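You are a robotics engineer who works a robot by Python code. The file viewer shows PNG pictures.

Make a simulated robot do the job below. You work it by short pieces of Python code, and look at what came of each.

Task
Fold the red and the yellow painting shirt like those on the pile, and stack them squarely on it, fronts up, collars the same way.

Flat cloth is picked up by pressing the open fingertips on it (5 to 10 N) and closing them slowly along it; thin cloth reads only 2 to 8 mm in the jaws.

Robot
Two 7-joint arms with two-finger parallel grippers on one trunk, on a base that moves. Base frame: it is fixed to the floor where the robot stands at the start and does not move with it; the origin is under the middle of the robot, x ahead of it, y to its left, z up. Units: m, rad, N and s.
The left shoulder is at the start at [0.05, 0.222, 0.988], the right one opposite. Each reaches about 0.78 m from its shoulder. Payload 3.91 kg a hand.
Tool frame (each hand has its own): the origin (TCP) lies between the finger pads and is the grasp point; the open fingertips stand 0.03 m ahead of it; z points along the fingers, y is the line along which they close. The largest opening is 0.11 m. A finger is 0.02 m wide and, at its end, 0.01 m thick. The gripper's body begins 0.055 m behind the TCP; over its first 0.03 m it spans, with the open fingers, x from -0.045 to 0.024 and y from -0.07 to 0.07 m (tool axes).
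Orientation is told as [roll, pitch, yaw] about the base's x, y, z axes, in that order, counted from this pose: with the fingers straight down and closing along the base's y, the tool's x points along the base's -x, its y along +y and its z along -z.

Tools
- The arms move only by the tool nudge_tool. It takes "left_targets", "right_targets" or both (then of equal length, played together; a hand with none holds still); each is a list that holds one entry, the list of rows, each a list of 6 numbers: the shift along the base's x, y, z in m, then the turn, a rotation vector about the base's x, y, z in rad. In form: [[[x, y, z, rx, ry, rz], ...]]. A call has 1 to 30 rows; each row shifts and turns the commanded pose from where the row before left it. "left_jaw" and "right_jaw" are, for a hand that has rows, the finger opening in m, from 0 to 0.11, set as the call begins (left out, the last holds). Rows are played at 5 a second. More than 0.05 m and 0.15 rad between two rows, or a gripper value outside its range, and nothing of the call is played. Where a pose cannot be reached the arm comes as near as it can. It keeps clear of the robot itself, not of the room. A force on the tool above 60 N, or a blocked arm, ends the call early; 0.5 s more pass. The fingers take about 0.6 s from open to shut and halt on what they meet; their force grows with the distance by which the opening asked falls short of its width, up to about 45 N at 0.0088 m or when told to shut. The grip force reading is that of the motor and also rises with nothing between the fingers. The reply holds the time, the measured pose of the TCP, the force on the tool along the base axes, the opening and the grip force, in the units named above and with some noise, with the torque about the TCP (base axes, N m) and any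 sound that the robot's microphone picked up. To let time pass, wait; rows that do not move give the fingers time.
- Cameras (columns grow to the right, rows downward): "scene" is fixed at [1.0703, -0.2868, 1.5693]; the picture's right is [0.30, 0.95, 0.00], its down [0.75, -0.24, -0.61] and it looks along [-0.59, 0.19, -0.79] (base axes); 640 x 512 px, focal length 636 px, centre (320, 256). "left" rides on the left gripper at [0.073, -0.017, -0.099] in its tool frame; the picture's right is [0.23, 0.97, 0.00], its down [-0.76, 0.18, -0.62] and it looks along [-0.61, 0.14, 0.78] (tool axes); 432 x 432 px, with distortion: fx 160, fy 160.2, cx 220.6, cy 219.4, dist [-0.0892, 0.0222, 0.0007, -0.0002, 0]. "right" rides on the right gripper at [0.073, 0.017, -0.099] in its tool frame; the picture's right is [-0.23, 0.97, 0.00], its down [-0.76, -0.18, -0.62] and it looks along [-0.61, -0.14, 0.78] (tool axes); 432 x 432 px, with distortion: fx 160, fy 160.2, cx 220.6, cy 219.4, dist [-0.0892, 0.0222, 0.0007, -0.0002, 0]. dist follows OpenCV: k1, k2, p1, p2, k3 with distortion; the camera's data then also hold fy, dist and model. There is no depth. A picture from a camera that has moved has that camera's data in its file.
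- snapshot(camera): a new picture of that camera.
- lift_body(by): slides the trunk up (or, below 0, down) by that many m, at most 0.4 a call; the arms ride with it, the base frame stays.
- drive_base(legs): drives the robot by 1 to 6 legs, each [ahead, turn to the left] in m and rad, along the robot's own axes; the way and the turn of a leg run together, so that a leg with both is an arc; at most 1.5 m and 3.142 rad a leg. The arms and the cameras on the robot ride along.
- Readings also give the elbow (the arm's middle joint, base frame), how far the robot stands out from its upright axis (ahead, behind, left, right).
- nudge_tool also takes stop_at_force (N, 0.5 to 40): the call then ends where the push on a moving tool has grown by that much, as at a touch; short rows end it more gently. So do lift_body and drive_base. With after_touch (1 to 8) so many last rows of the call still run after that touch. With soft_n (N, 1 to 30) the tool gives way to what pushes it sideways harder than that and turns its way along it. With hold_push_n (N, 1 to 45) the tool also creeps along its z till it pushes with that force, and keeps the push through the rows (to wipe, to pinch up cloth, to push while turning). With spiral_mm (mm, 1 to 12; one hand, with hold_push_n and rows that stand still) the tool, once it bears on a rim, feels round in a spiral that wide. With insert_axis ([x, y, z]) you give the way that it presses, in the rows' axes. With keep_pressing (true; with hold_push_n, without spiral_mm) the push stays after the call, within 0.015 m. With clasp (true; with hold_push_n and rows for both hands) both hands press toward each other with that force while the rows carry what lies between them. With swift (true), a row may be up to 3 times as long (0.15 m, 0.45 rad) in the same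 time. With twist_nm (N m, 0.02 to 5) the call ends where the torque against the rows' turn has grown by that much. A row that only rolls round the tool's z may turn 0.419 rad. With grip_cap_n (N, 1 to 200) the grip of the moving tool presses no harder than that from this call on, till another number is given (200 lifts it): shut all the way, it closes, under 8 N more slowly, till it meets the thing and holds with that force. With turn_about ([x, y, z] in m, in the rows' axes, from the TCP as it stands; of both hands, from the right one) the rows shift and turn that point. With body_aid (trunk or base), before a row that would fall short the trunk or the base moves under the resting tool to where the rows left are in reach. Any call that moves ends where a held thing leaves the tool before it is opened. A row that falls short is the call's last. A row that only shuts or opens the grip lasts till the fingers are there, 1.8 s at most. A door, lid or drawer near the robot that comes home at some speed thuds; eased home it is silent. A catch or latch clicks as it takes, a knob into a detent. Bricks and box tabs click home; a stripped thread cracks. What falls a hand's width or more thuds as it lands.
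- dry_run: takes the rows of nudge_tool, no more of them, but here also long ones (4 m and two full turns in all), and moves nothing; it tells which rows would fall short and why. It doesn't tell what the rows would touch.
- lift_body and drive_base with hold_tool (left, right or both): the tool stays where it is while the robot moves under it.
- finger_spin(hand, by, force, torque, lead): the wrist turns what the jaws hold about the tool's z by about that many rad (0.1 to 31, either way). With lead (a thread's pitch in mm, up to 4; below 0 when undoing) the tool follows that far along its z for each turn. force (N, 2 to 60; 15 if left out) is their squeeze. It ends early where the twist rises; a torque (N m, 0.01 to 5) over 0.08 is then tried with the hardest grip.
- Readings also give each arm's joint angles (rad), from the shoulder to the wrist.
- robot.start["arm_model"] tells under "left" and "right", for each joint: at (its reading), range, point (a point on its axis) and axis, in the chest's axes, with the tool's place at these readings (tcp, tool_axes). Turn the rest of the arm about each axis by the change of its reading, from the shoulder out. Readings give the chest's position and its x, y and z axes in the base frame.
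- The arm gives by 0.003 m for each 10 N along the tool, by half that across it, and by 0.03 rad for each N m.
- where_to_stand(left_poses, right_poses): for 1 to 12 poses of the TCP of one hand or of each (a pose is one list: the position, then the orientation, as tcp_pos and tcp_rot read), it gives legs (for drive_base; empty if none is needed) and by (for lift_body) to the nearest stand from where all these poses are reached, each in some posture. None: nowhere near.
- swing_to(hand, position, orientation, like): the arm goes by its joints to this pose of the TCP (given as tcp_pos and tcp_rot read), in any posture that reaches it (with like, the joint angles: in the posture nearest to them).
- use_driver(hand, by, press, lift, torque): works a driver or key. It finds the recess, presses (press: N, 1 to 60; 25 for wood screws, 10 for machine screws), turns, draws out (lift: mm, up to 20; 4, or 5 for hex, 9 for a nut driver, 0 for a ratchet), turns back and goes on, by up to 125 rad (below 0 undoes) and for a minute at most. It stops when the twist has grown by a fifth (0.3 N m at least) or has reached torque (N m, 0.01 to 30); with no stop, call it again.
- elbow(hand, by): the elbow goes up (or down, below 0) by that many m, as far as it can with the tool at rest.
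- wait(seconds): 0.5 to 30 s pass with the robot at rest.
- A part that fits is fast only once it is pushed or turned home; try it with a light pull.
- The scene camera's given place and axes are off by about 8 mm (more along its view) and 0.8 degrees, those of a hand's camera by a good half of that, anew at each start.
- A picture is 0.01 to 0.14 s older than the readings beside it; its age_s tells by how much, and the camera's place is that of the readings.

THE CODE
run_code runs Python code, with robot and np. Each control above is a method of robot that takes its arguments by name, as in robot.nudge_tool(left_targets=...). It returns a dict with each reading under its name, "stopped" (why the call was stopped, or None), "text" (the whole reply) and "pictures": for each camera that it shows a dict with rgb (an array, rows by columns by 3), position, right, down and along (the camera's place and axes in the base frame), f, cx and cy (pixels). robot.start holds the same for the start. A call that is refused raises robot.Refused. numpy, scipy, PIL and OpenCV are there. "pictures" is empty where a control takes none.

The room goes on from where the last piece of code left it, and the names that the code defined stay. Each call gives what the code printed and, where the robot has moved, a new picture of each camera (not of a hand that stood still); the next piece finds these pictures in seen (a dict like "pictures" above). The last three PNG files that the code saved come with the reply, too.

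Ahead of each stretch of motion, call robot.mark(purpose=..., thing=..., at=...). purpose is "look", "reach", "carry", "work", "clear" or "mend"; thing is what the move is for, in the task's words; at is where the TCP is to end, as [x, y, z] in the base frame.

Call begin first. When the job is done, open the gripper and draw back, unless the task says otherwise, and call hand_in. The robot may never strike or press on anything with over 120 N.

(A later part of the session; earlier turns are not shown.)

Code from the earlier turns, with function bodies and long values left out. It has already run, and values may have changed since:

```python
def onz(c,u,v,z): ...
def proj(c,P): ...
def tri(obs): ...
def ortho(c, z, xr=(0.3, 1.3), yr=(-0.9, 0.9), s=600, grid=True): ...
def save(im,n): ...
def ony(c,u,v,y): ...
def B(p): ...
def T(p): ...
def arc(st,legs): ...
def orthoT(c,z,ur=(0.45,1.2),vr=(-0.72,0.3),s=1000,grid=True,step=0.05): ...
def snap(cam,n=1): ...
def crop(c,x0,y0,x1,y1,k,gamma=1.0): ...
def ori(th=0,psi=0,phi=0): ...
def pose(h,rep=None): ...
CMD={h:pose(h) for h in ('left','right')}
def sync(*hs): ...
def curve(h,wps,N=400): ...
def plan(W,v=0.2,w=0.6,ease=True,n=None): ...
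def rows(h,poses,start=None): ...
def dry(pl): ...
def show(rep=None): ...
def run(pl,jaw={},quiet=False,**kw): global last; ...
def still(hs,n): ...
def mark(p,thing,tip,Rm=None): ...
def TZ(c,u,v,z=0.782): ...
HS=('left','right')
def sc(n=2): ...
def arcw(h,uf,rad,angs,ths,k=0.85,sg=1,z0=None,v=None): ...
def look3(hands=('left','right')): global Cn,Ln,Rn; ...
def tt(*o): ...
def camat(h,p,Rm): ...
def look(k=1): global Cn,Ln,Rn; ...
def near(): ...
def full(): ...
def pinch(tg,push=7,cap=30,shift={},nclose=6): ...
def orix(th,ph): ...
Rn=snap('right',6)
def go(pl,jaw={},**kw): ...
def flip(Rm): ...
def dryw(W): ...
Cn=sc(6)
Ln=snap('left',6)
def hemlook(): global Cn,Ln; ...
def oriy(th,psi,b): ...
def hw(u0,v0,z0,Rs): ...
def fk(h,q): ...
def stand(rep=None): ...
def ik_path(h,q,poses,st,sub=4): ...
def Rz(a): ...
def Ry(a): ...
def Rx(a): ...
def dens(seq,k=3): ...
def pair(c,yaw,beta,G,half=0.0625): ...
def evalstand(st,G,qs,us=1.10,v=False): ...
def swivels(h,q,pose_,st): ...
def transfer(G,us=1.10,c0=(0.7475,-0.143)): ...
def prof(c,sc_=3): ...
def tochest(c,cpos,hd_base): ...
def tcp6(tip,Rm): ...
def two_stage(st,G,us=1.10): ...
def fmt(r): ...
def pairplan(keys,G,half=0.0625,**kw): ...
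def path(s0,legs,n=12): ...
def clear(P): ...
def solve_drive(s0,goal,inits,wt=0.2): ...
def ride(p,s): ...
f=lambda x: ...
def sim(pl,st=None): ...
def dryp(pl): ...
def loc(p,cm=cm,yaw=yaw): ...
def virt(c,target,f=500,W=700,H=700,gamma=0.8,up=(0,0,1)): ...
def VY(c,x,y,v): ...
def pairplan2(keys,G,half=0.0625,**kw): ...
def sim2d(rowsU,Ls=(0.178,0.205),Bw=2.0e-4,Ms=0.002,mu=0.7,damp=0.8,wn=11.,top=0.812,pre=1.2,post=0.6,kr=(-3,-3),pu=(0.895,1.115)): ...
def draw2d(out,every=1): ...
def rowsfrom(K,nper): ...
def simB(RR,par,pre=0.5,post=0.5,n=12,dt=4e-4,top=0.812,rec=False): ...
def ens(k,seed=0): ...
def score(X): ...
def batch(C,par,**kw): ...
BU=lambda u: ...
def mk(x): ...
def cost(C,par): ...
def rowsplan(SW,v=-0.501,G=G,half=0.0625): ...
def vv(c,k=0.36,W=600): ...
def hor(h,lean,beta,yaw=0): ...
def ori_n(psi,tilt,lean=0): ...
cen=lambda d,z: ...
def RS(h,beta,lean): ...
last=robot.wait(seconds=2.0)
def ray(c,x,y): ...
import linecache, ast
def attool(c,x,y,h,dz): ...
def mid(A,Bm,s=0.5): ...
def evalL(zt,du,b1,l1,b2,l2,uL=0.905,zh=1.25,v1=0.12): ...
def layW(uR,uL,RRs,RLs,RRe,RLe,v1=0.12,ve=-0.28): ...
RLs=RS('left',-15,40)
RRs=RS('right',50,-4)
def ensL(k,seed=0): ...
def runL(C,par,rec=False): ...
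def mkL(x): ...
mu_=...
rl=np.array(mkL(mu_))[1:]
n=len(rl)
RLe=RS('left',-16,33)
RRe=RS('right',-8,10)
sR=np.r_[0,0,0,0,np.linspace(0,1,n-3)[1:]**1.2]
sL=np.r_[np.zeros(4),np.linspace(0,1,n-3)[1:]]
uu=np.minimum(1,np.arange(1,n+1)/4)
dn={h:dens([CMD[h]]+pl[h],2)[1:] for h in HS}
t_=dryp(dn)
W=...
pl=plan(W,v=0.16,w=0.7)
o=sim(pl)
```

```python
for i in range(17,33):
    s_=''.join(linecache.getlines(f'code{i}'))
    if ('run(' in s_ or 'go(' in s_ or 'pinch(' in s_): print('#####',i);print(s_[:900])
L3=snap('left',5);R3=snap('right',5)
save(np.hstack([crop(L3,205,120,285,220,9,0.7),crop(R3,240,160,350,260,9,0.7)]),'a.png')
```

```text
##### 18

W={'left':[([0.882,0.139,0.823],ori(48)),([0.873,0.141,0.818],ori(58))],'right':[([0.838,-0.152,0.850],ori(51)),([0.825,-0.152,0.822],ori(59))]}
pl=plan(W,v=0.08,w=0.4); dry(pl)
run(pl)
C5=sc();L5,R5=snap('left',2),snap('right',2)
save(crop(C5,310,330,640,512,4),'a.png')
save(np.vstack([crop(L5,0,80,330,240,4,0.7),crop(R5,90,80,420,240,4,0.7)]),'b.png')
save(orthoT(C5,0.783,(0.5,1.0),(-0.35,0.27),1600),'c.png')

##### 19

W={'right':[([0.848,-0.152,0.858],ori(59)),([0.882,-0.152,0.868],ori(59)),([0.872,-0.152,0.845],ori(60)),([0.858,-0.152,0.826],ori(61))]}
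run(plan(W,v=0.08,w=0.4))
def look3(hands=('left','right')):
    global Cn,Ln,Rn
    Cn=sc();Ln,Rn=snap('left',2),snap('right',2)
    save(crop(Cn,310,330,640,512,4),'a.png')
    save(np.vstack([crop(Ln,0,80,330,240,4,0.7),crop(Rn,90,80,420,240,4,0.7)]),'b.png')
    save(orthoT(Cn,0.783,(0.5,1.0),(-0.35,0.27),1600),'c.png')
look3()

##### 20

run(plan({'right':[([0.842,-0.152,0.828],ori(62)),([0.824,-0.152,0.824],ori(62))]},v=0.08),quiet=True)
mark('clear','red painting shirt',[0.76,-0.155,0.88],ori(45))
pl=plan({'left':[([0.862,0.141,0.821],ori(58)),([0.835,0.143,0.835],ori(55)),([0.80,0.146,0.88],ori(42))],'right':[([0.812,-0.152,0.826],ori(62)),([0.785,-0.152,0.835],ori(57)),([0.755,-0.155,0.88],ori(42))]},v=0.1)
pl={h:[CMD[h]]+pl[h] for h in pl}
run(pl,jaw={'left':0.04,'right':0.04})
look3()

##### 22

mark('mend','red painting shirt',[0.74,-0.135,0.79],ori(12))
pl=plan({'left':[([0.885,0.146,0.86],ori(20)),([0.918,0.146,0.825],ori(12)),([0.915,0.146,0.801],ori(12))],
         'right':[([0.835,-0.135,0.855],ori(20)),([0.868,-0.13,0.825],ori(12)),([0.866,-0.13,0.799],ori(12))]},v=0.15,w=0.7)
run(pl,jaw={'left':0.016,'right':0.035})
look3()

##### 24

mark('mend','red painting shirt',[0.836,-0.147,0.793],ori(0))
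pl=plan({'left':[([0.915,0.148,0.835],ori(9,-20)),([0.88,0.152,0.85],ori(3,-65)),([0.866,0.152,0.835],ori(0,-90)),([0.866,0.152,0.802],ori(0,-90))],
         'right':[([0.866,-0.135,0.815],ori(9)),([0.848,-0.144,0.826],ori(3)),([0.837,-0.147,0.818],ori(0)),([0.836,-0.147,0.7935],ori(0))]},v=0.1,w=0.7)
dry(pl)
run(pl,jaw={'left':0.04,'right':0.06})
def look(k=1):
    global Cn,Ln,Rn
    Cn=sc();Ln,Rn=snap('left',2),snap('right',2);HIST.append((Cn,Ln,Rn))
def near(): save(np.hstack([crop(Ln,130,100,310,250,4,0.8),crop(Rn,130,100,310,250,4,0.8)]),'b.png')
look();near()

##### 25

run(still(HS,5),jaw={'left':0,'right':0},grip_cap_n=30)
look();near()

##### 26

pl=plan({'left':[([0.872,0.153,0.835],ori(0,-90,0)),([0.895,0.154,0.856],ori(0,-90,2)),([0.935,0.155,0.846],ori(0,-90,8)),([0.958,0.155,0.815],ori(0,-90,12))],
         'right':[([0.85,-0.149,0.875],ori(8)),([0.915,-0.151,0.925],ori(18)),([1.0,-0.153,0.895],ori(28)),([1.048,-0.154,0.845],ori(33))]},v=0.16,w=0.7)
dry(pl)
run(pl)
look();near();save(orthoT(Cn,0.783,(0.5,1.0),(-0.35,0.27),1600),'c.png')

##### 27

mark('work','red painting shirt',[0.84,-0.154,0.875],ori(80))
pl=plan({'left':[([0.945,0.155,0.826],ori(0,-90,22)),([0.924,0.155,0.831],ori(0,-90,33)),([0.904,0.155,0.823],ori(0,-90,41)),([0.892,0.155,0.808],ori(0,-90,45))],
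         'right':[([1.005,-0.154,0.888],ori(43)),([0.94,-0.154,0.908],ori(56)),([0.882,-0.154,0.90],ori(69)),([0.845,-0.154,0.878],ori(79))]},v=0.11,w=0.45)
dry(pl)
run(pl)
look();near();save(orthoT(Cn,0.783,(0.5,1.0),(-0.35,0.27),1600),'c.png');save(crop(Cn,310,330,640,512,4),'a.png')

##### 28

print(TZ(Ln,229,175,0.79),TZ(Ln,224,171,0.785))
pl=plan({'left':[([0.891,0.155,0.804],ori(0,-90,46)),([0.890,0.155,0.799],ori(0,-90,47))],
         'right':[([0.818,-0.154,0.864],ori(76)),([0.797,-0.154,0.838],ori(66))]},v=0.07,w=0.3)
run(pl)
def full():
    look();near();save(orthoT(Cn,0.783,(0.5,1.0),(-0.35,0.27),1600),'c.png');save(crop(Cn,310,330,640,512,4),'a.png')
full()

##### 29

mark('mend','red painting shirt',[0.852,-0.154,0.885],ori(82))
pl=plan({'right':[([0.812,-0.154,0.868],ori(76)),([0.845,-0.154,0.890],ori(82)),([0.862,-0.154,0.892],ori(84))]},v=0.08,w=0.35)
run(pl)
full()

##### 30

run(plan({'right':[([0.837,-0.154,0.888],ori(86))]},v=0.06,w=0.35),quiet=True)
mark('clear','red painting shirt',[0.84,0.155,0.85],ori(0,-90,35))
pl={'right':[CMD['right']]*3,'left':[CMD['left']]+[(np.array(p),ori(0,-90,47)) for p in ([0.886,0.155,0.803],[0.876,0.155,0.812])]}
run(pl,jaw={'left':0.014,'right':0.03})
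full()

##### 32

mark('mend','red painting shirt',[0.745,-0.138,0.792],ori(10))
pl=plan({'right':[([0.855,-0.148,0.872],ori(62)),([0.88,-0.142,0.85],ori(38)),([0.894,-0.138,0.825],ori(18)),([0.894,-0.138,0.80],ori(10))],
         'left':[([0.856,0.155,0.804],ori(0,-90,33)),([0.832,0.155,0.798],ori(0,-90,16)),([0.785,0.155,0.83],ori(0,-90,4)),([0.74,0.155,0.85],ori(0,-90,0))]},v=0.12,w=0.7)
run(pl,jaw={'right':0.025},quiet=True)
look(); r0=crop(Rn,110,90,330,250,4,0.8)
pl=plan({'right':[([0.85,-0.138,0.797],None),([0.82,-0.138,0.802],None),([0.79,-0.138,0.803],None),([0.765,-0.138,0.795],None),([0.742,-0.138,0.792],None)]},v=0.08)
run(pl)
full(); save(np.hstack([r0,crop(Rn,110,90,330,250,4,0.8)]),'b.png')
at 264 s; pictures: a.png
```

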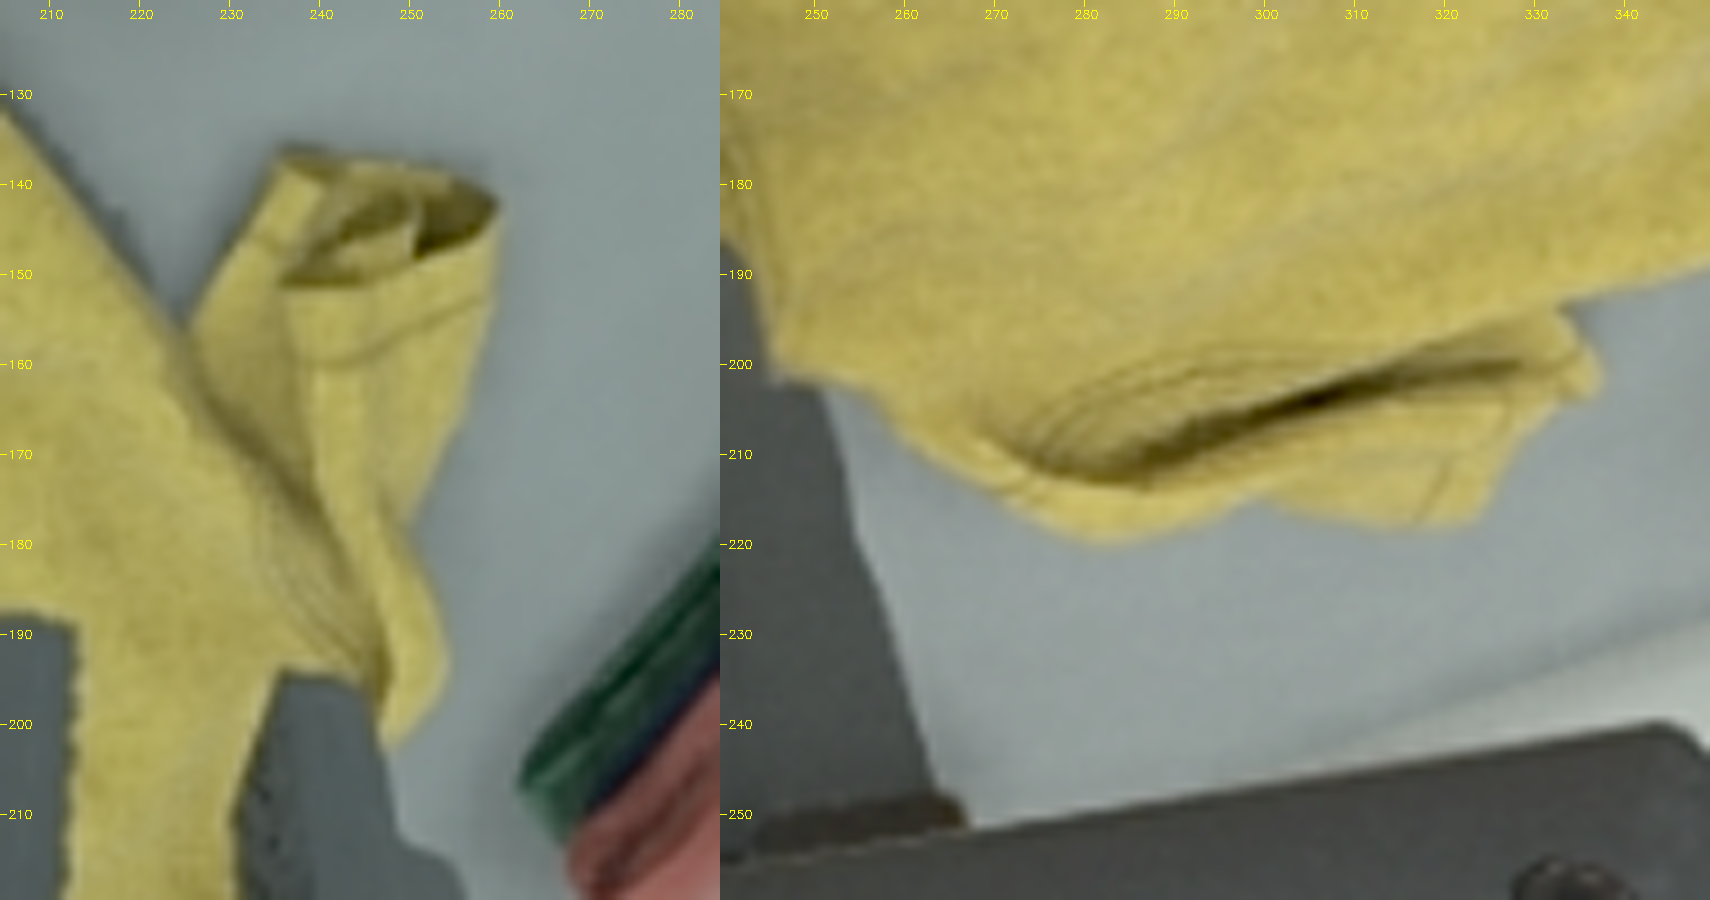

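```python
o_=lambda f,th=0,ps=-90: ori(th,ps,f)
print(o_(3)[:,2].round(2))
pl=plan({'right':[([0.65,-0.24,0.885],ori(6,-65,2)),([0.592,-0.175,0.835],o_(3))],
         'left':[([0.76,0.0,0.885],mid(CMD['left'][1],o_(3),0.6)),([0.666,0.06,0.815],o_(3))]},v=0.2,w=0.72)
o=sim(pl)
mark('reach','yellow shirt (near side)',[0.666,0.06,0.786],o_(3))
go(pl,jaw={'right':0.036,'left':0.034})
look();near()
save(np.hstack([orthoT(Ln,0.784,(0.56,0.78),(-0.06,0.14),3000,step=0.02),orthoT(Rn,0.784,(0.51,0.73),(-0.32,-0.08),3000,step=0.02),orthoT(Cn,0.784,(0.51,0.73),(-0.32,-0.08),3000,step=0.02)]),'a.png')
save(virt(Rn,[0.60,-0.19,0.79],700,800,700,0.7),'c.png')
```

```text
[ 0.05  0.   -1.  ]
right max err 0.0002 elbow v min -0.545 z min 1.083 q end [ 1.59  0.57 -1.7   2.41 -1.7   1.49  0.25]
left max err 0.0001 elbow v min 0.213 z min 0.983 q end [ 1.09  0.81 -1.22  2.26  1.25 -1.76 -0.2 ]
left tip [0.6663 0.0598 0.8143] err [ 0.3 -0.2 -0.7] rot err 0.002 F [ 0.4  1.  -0.1] gap 0.0335 grip 0.1 elb [0.582 0.334 0.983] q [ 1.08  0.81 -1.22  2.25  1.25 -1.76 -0.2 ]
right tip [ 0.5918 -0.1747  0.8347] err [-0.2  0.3 -0.3] rot err 0.008 F [ 0.1  1.2 -0.7] gap 0.0364 grip 0.1 elb [ 0.632 -0.456  1.08 ] q [ 1.58  0.57 -1.69  2.4  -1.7   1.51  0.26]
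t 266.6 chest [ 0.327 -0.084  1.08 ] stopped: None ["left joints allow a turn about the tool's z of: [2.793, -3.316]", "right joints allow a turn about the tool's z of: [2.793, -3.142]", 'stops so far: 1']
at 267 s; pictures: scene, right, left, b.png, c.png
```

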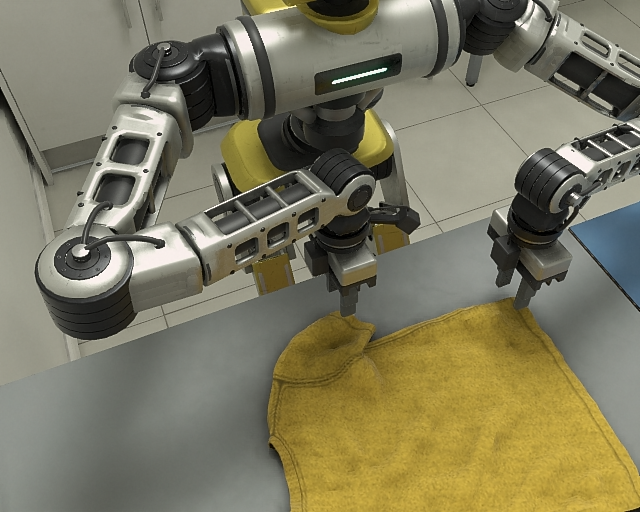

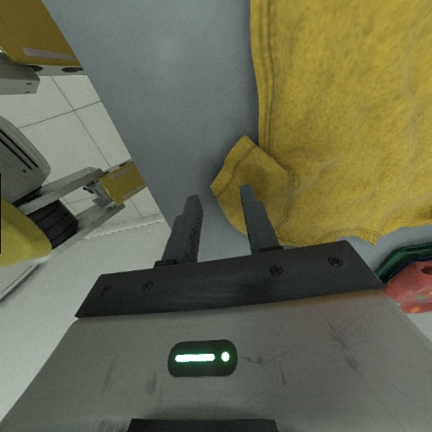

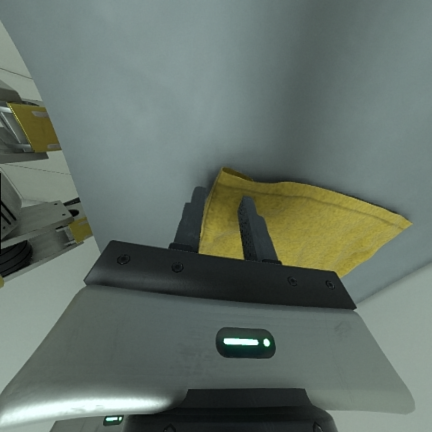

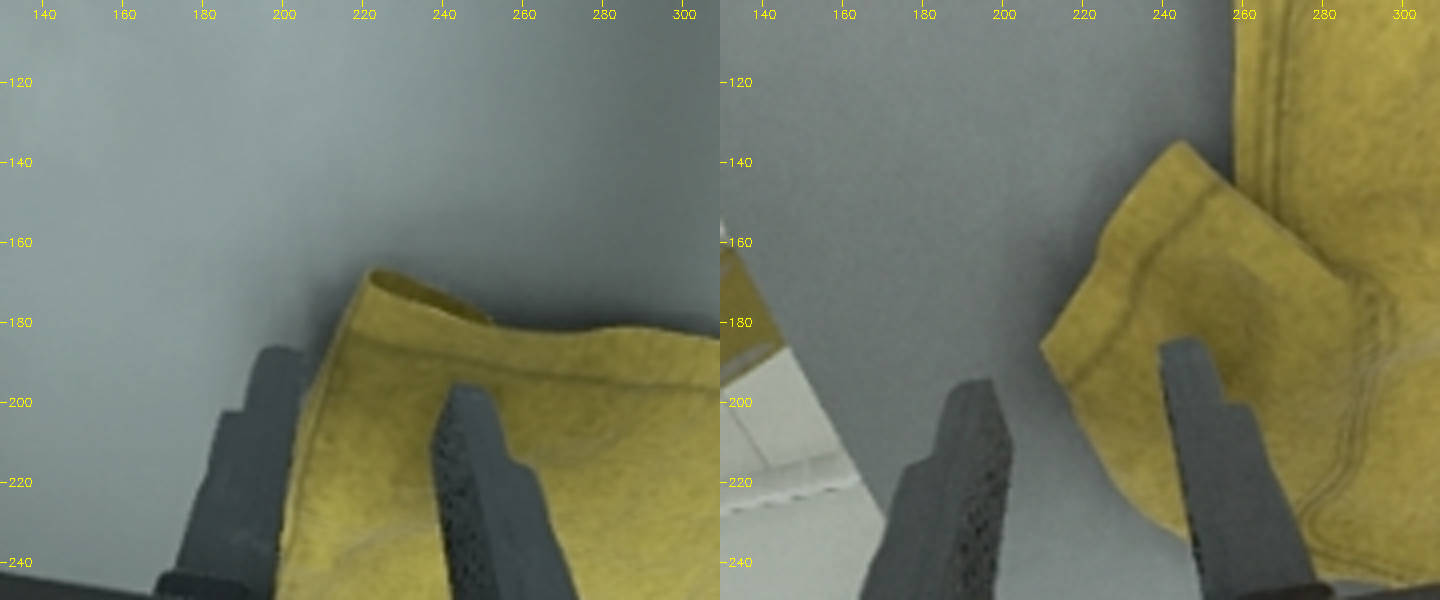

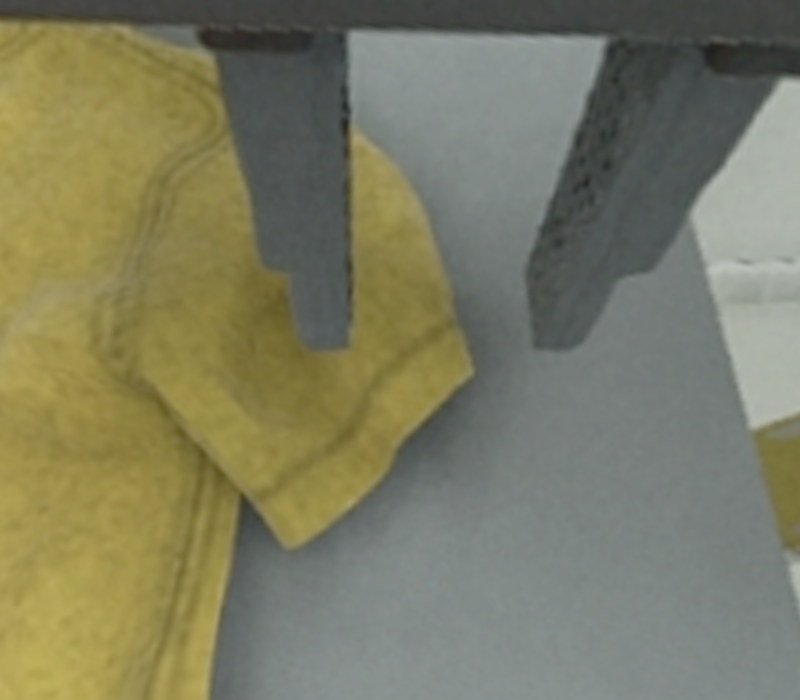

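```python
C1=sc(4)
save(crop(C1,260,290,400,400,9,0.8),'a.png')
for nm,a_,b_ in [('lower corner',(374,325),(245,135)),('top corner',(337,311),(210,186)),('armpit',(364,350),(288,170)),('shoulder',(275,380),(274,236))]:
    print(nm,tt((C1,*a_),(Rn,*b_)))
print('hem corner',TZ(Ln,222,168,0.786),TZ(Ln,205,205,0.786),TZ(Ln,410,224,0.783))
```

```text
lower corner (array([ 0.6285, -0.1365,  0.7946]), [0.0008, 0.0008])
top corner (array([ 0.584 , -0.1777,  0.7965]), [0.0028, 0.0028])
armpit (array([ 0.666 , -0.1736,  0.8113]), [0.0015, 0.0015])
shoulder (array([ 0.6528, -0.2949,  0.7878]), [0.0029, 0.0029])
hem corner [0.6651 0.076  0.786 ] [0.6559 0.0286 0.786 ] [0.975  0.0555 0.783 ]
at 267 s; pictures: a.png
```

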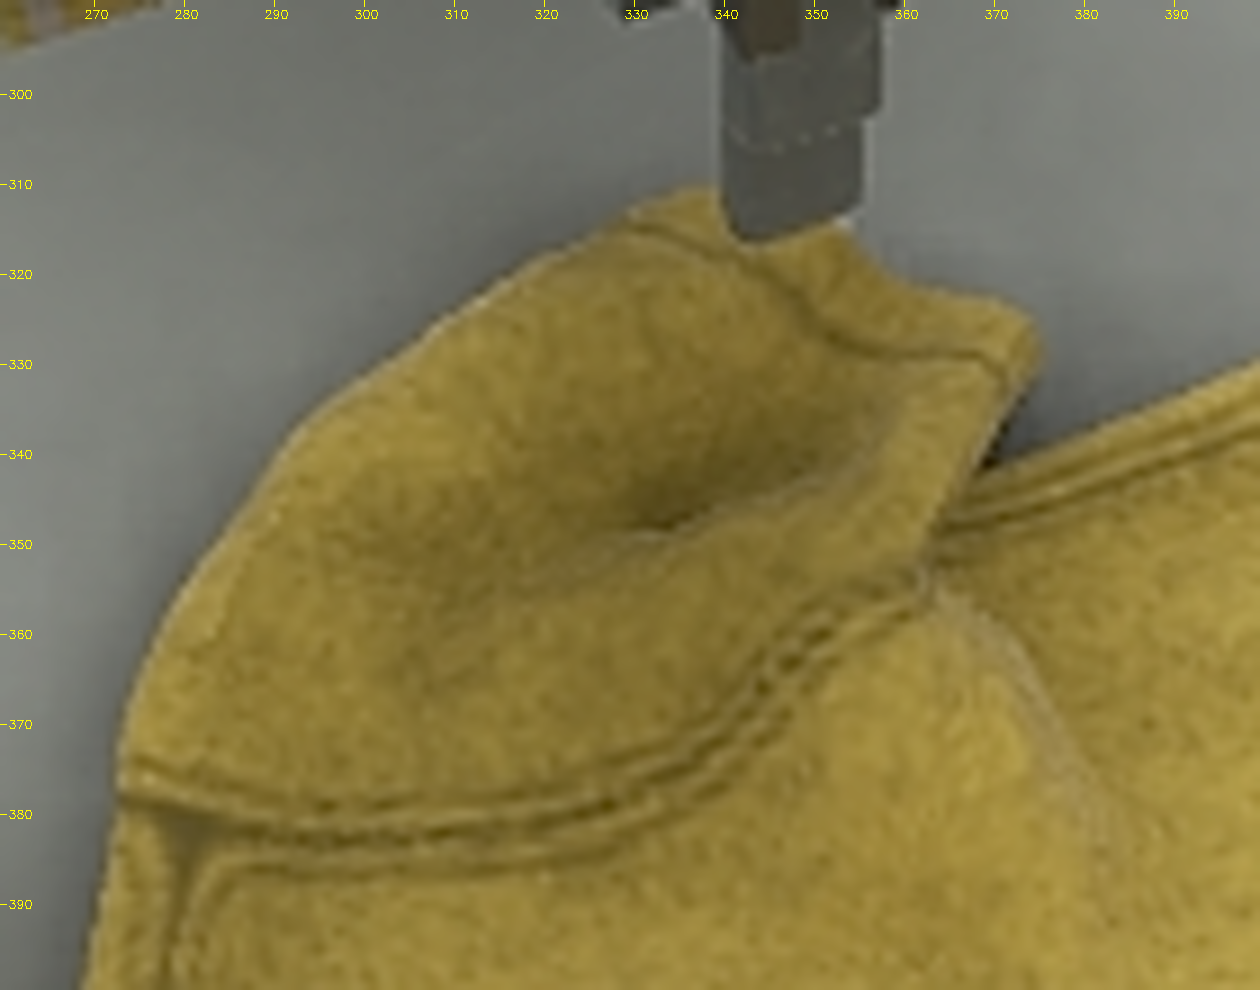

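```python
pinch({'left':np.array([0.672,0.053,0.786]),'right':np.array([0.596,-0.179,0.786])})
look();near();save(orthoT(Cn,0.784,(0.5,1.0),(-0.38,0.15),1800),'c.png')
```

```text
left tip [0.6723 0.0528 0.7813] err [ 0.3 -0.2 -4.7] rot err 0.005 F [-0.3  1.2  8.2] gap 0.0338 grip 0.7 elb [0.582 0.328 0.967] q [ 1.03  0.78 -1.27  2.2   1.16 -1.7  -0.23]
right tip [ 0.5962 -0.1786  0.7812] err [ 0.2  0.4 -4.8] rot err 0.008 F [-0.3 -1.1  8.8] gap 0.0364 grip 0.1 elb [ 0.629 -0.458  1.051] q [ 1.48  0.57 -1.83  2.36 -1.89  1.43  0.23]
t 269.4 chest [ 0.326 -0.084  1.079] stopped: None ["left joints allow a turn about the tool's z of: [2.793, -3.316]", "right joints allow a turn about the tool's z of: [2.967, -3.316]", 'stops so far: 1']
left tip [0.6728 0.0527 0.7818] err [ 0.6 -0.1  0.5] rot err 0.01 F [0.6 1.2 8. ] gap 0.0034 grip 27.6 elb [0.582 0.327 0.967] q [ 1.03  0.78 -1.27  2.2   1.16 -1.7  -0.22]
right tip [ 0.5971 -0.1786  0.7816] err [0.9 0.  0.3] rot err 0.009 F [1.8 0.6 6.5] gap 0.0036 grip 28.9 elb [ 0.628 -0.458  1.051] q [ 1.48  0.57 -1.83  2.36 -1.9   1.44  0.24]
t 272.2 chest [ 0.326 -0.084  1.078] stopped: None ["left joints allow a turn about the tool's z of: [2.793, -3.316]", "right joints allow a turn about the tool's z of: [2.967, -3.316]", 'stops so far: 1']
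at 272 s; pictures: scene, right, left, b.png, c.png
```

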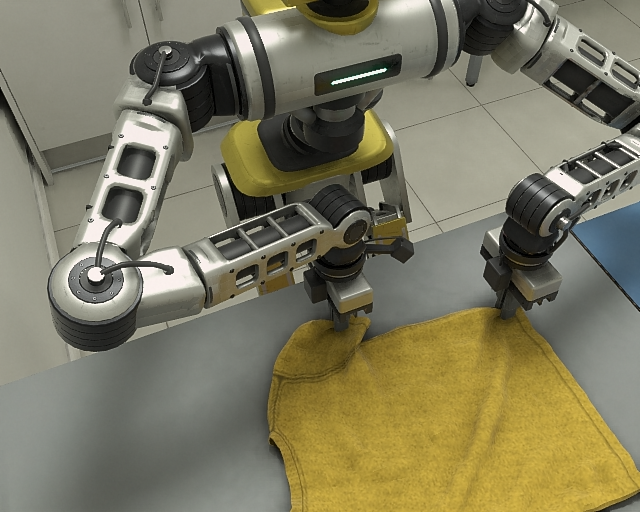

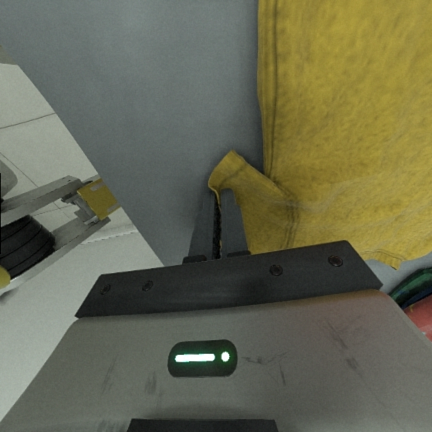

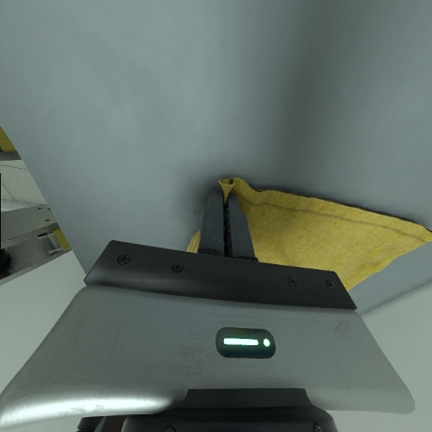

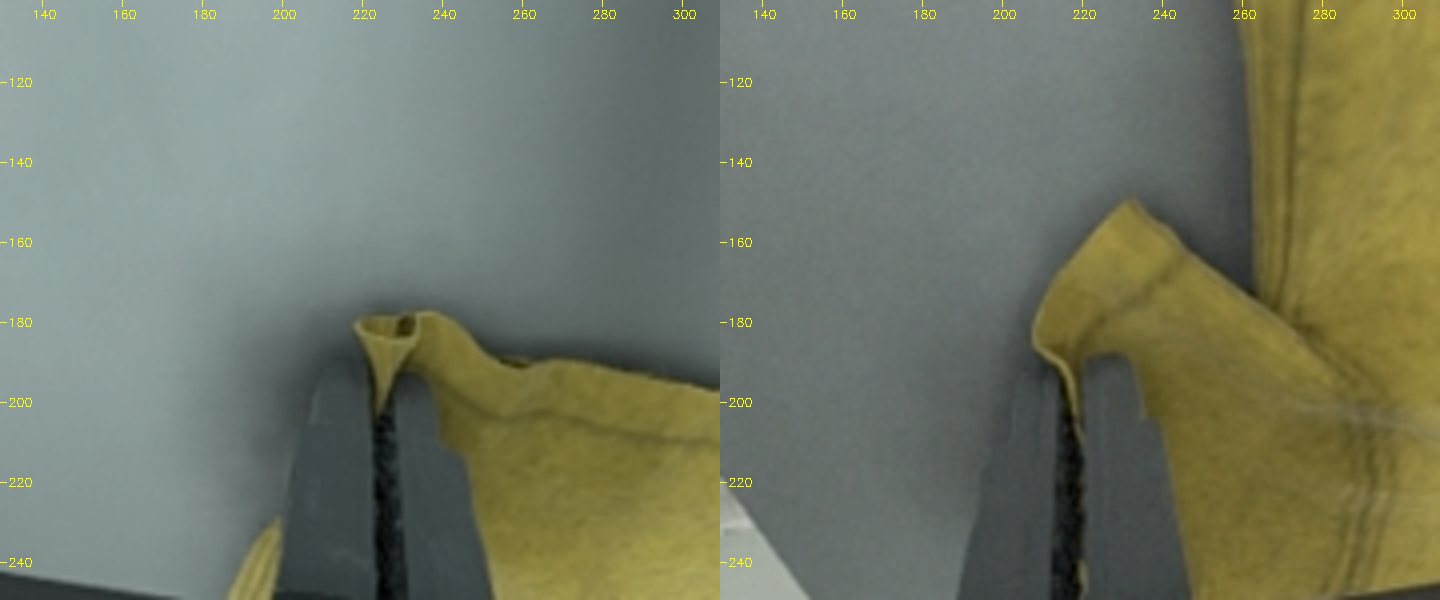

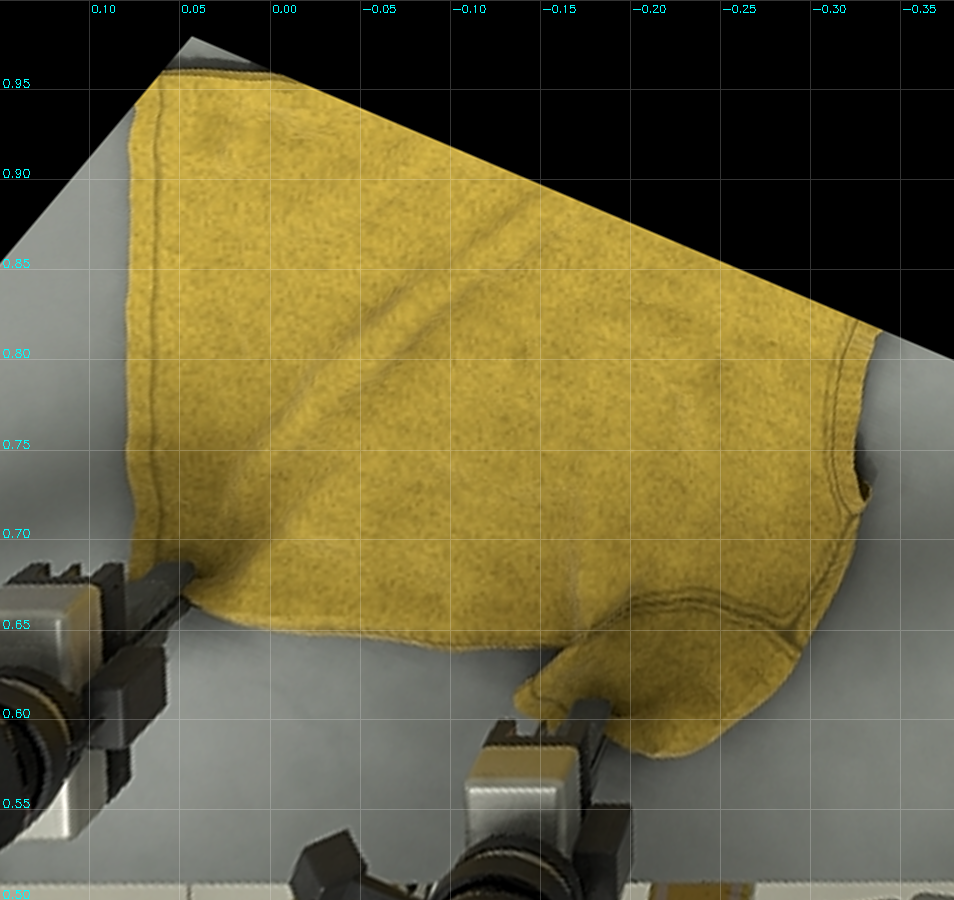

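```python
pl=plan({'left':[([0.655,0.054,0.794],o_(4)),([0.620,0.056,0.795],o_(4))],'right':[([0.575,-0.186,0.795],o_(0)),([0.540,-0.195,0.797],o_(-9))]},v=0.08,w=0.5)
o=sim(pl)
mark('work','yellow shirt (draw it nearer)',*pl['left'][-1])
go(pl); sync()
look();near();save(orthoT(Cn,0.784,(0.5,1.0),(-0.38,0.15),1800,step=0.025),'c.png')
```

```text
left max err 0.0003 elbow v min 0.329 z min 0.968 q end [ 1.    0.83 -1.27  2.41  1.15 -1.75 -0.07]
right max err 0.0001 elbow v min -0.478 z min 1.052 q end [ 1.48  0.66 -1.78  2.43 -1.66  1.43  0.19]
left tip [0.6192 0.0564 0.7914] err [-0.8  0.4 -3.6] rot err 0.005 F [ 1.5  0.7 -0.1] gap 0.0034 grip 27.3 elb [0.569 0.341 0.966] q [ 0.99  0.83 -1.27  2.41  1.14 -1.74 -0.08]
right tip [ 0.5392 -0.1956  0.7945] err [-0.8 -0.6 -2.5] rot err 0.011 F [ 0.5  0.8 -0.9] gap 0.0034 grip 28.4 elb [ 0.614 -0.48   1.048] q [ 1.47  0.66 -1.78  2.43 -1.66  1.43  0.19]
t 273.5 chest [ 0.327 -0.084  1.078] stopped: None ["left joints allow a turn about the tool's z of: [2.967, -3.142]", "right joints allow a turn about the tool's z of: [2.793, -3.142]", 'stops so far: 1']
at 274 s; pictures: scene, right, left, b.png, c.png
```

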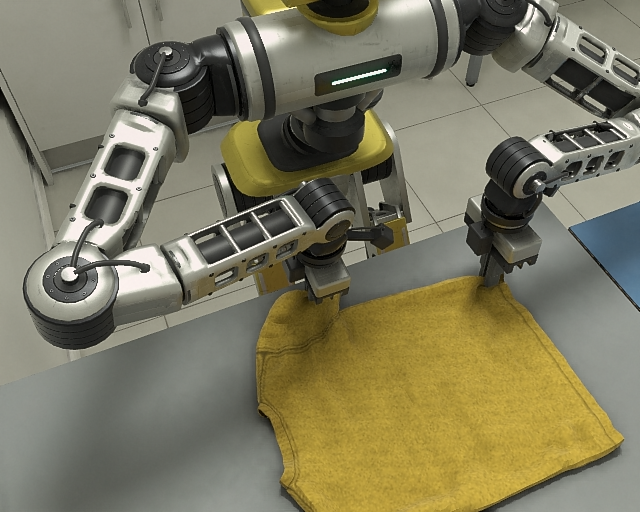

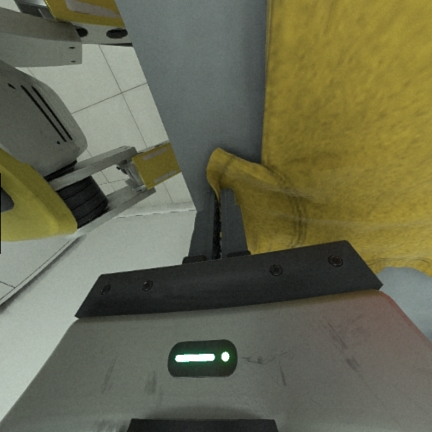

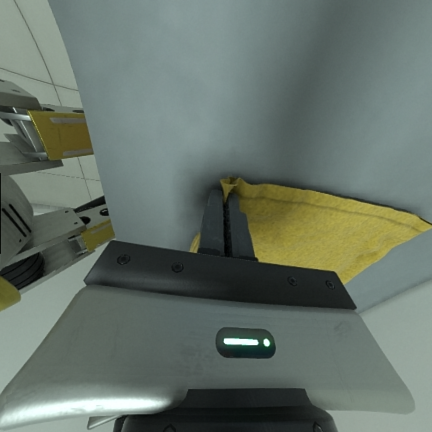

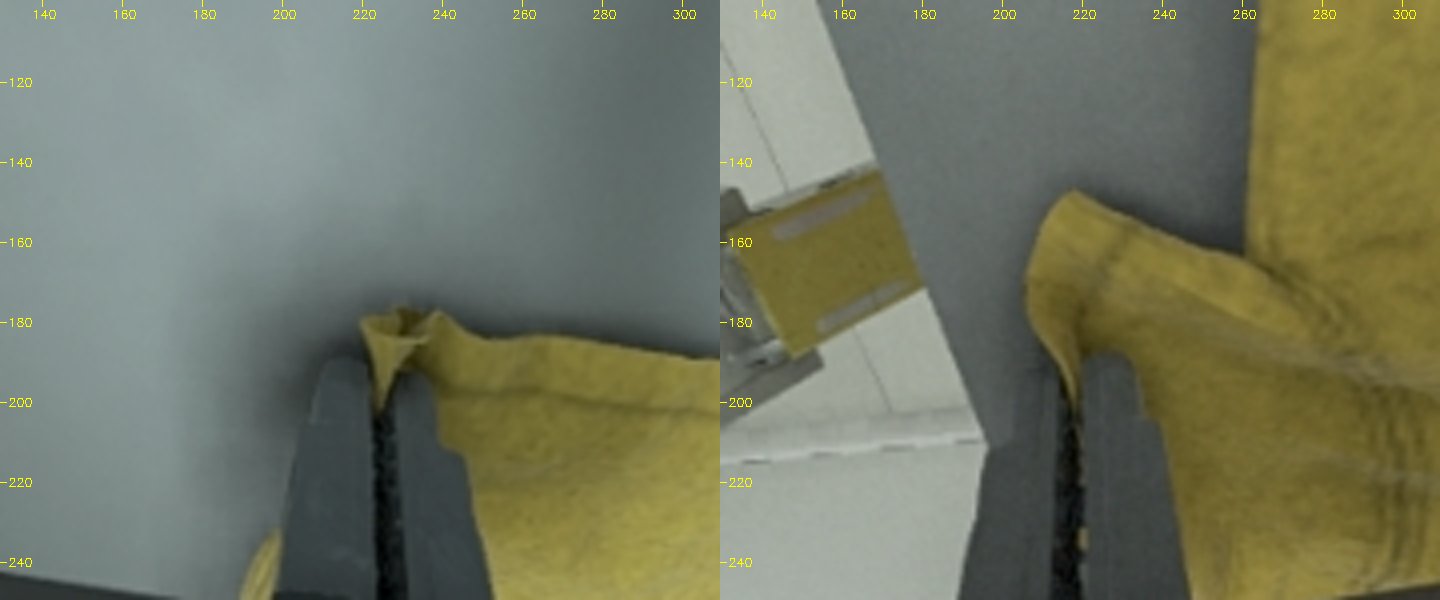

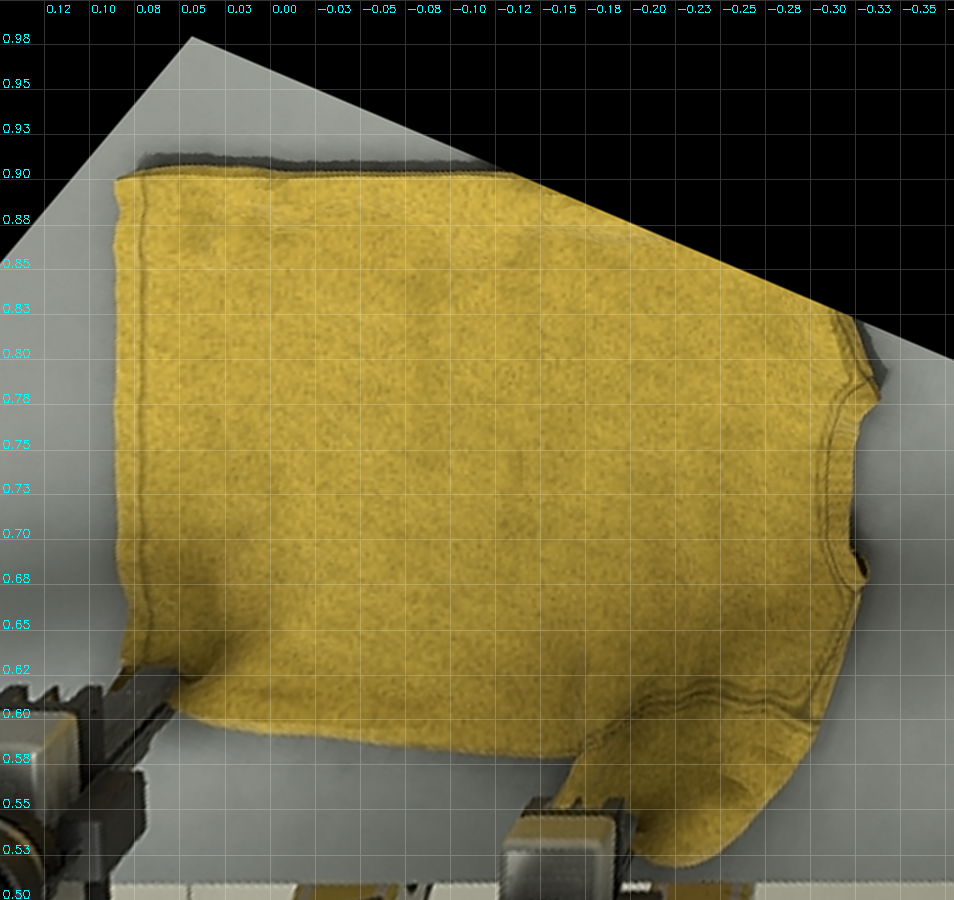

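```python
pl=plan({'left':[([0.628,0.056,0.809],o_(-3)),([0.650,0.055,0.825],o_(-14)),([0.673,0.054,0.828],o_(-25)),([0.689,0.053,0.819],o_(-33))],
         'right':[([0.558,-0.196,0.835],o_(-10)),([0.615,-0.197,0.877],o_(-14)),([0.683,-0.199,0.878],o_(-21)),([0.731,-0.200,0.844],o_(-27))]},v=0.13,w=0.5)
o=sim(pl)
mark('work','yellow shirt (fold the near side in)',[0.753,-0.2,0.805],o_(-27))
go(pl)
look();near();save(orthoT(Cn,0.786,(0.5,1.0),(-0.38,0.15),1800,step=0.025),'c.png');save(crop(Cn,230,260,560,500,4,0.8),'a.png')
```

```text
left max err 0.0001 elbow v min 0.274 z min 0.969 q end [ 1.14  0.56 -1.2   1.57  1.71 -2.01 -0.48]
right max err 0.0003 elbow v min -0.484 z min 1.056 q end [ 1.53  0.44 -1.63  1.41 -1.21  1.76 -0.6 ]
left tip [0.6895 0.0532 0.8191] err [0.5 0.2 0.1] rot err 0.004 F [-1.2  1.9 -1.9] gap 0.0034 grip 26.8 elb [0.637 0.283 1.026] q [ 1.36  0.6  -1.52  1.57  1.88 -1.82 -0.53]
right tip [ 0.7304 -0.2     0.8433] err [-0.6  0.  -0.7] rot err 0.004 F [-0.1  0.4 -0.6] gap 0.0034 grip 27.8 elb [ 0.648 -0.421  1.064] q [ 1.52  0.44 -1.63  1.41 -1.21  1.76 -0.6 ]
t 276.2 chest [ 0.327 -0.084  1.079] stopped: None ["left joints allow a turn about the tool's z of: [2.443, -3.665]", "right joints allow a turn about the tool's z of: [4.014, -2.443]", 'stops so far: 1']
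at 276 s; pictures: scene, right, left, b.png, c.png, a.png
```

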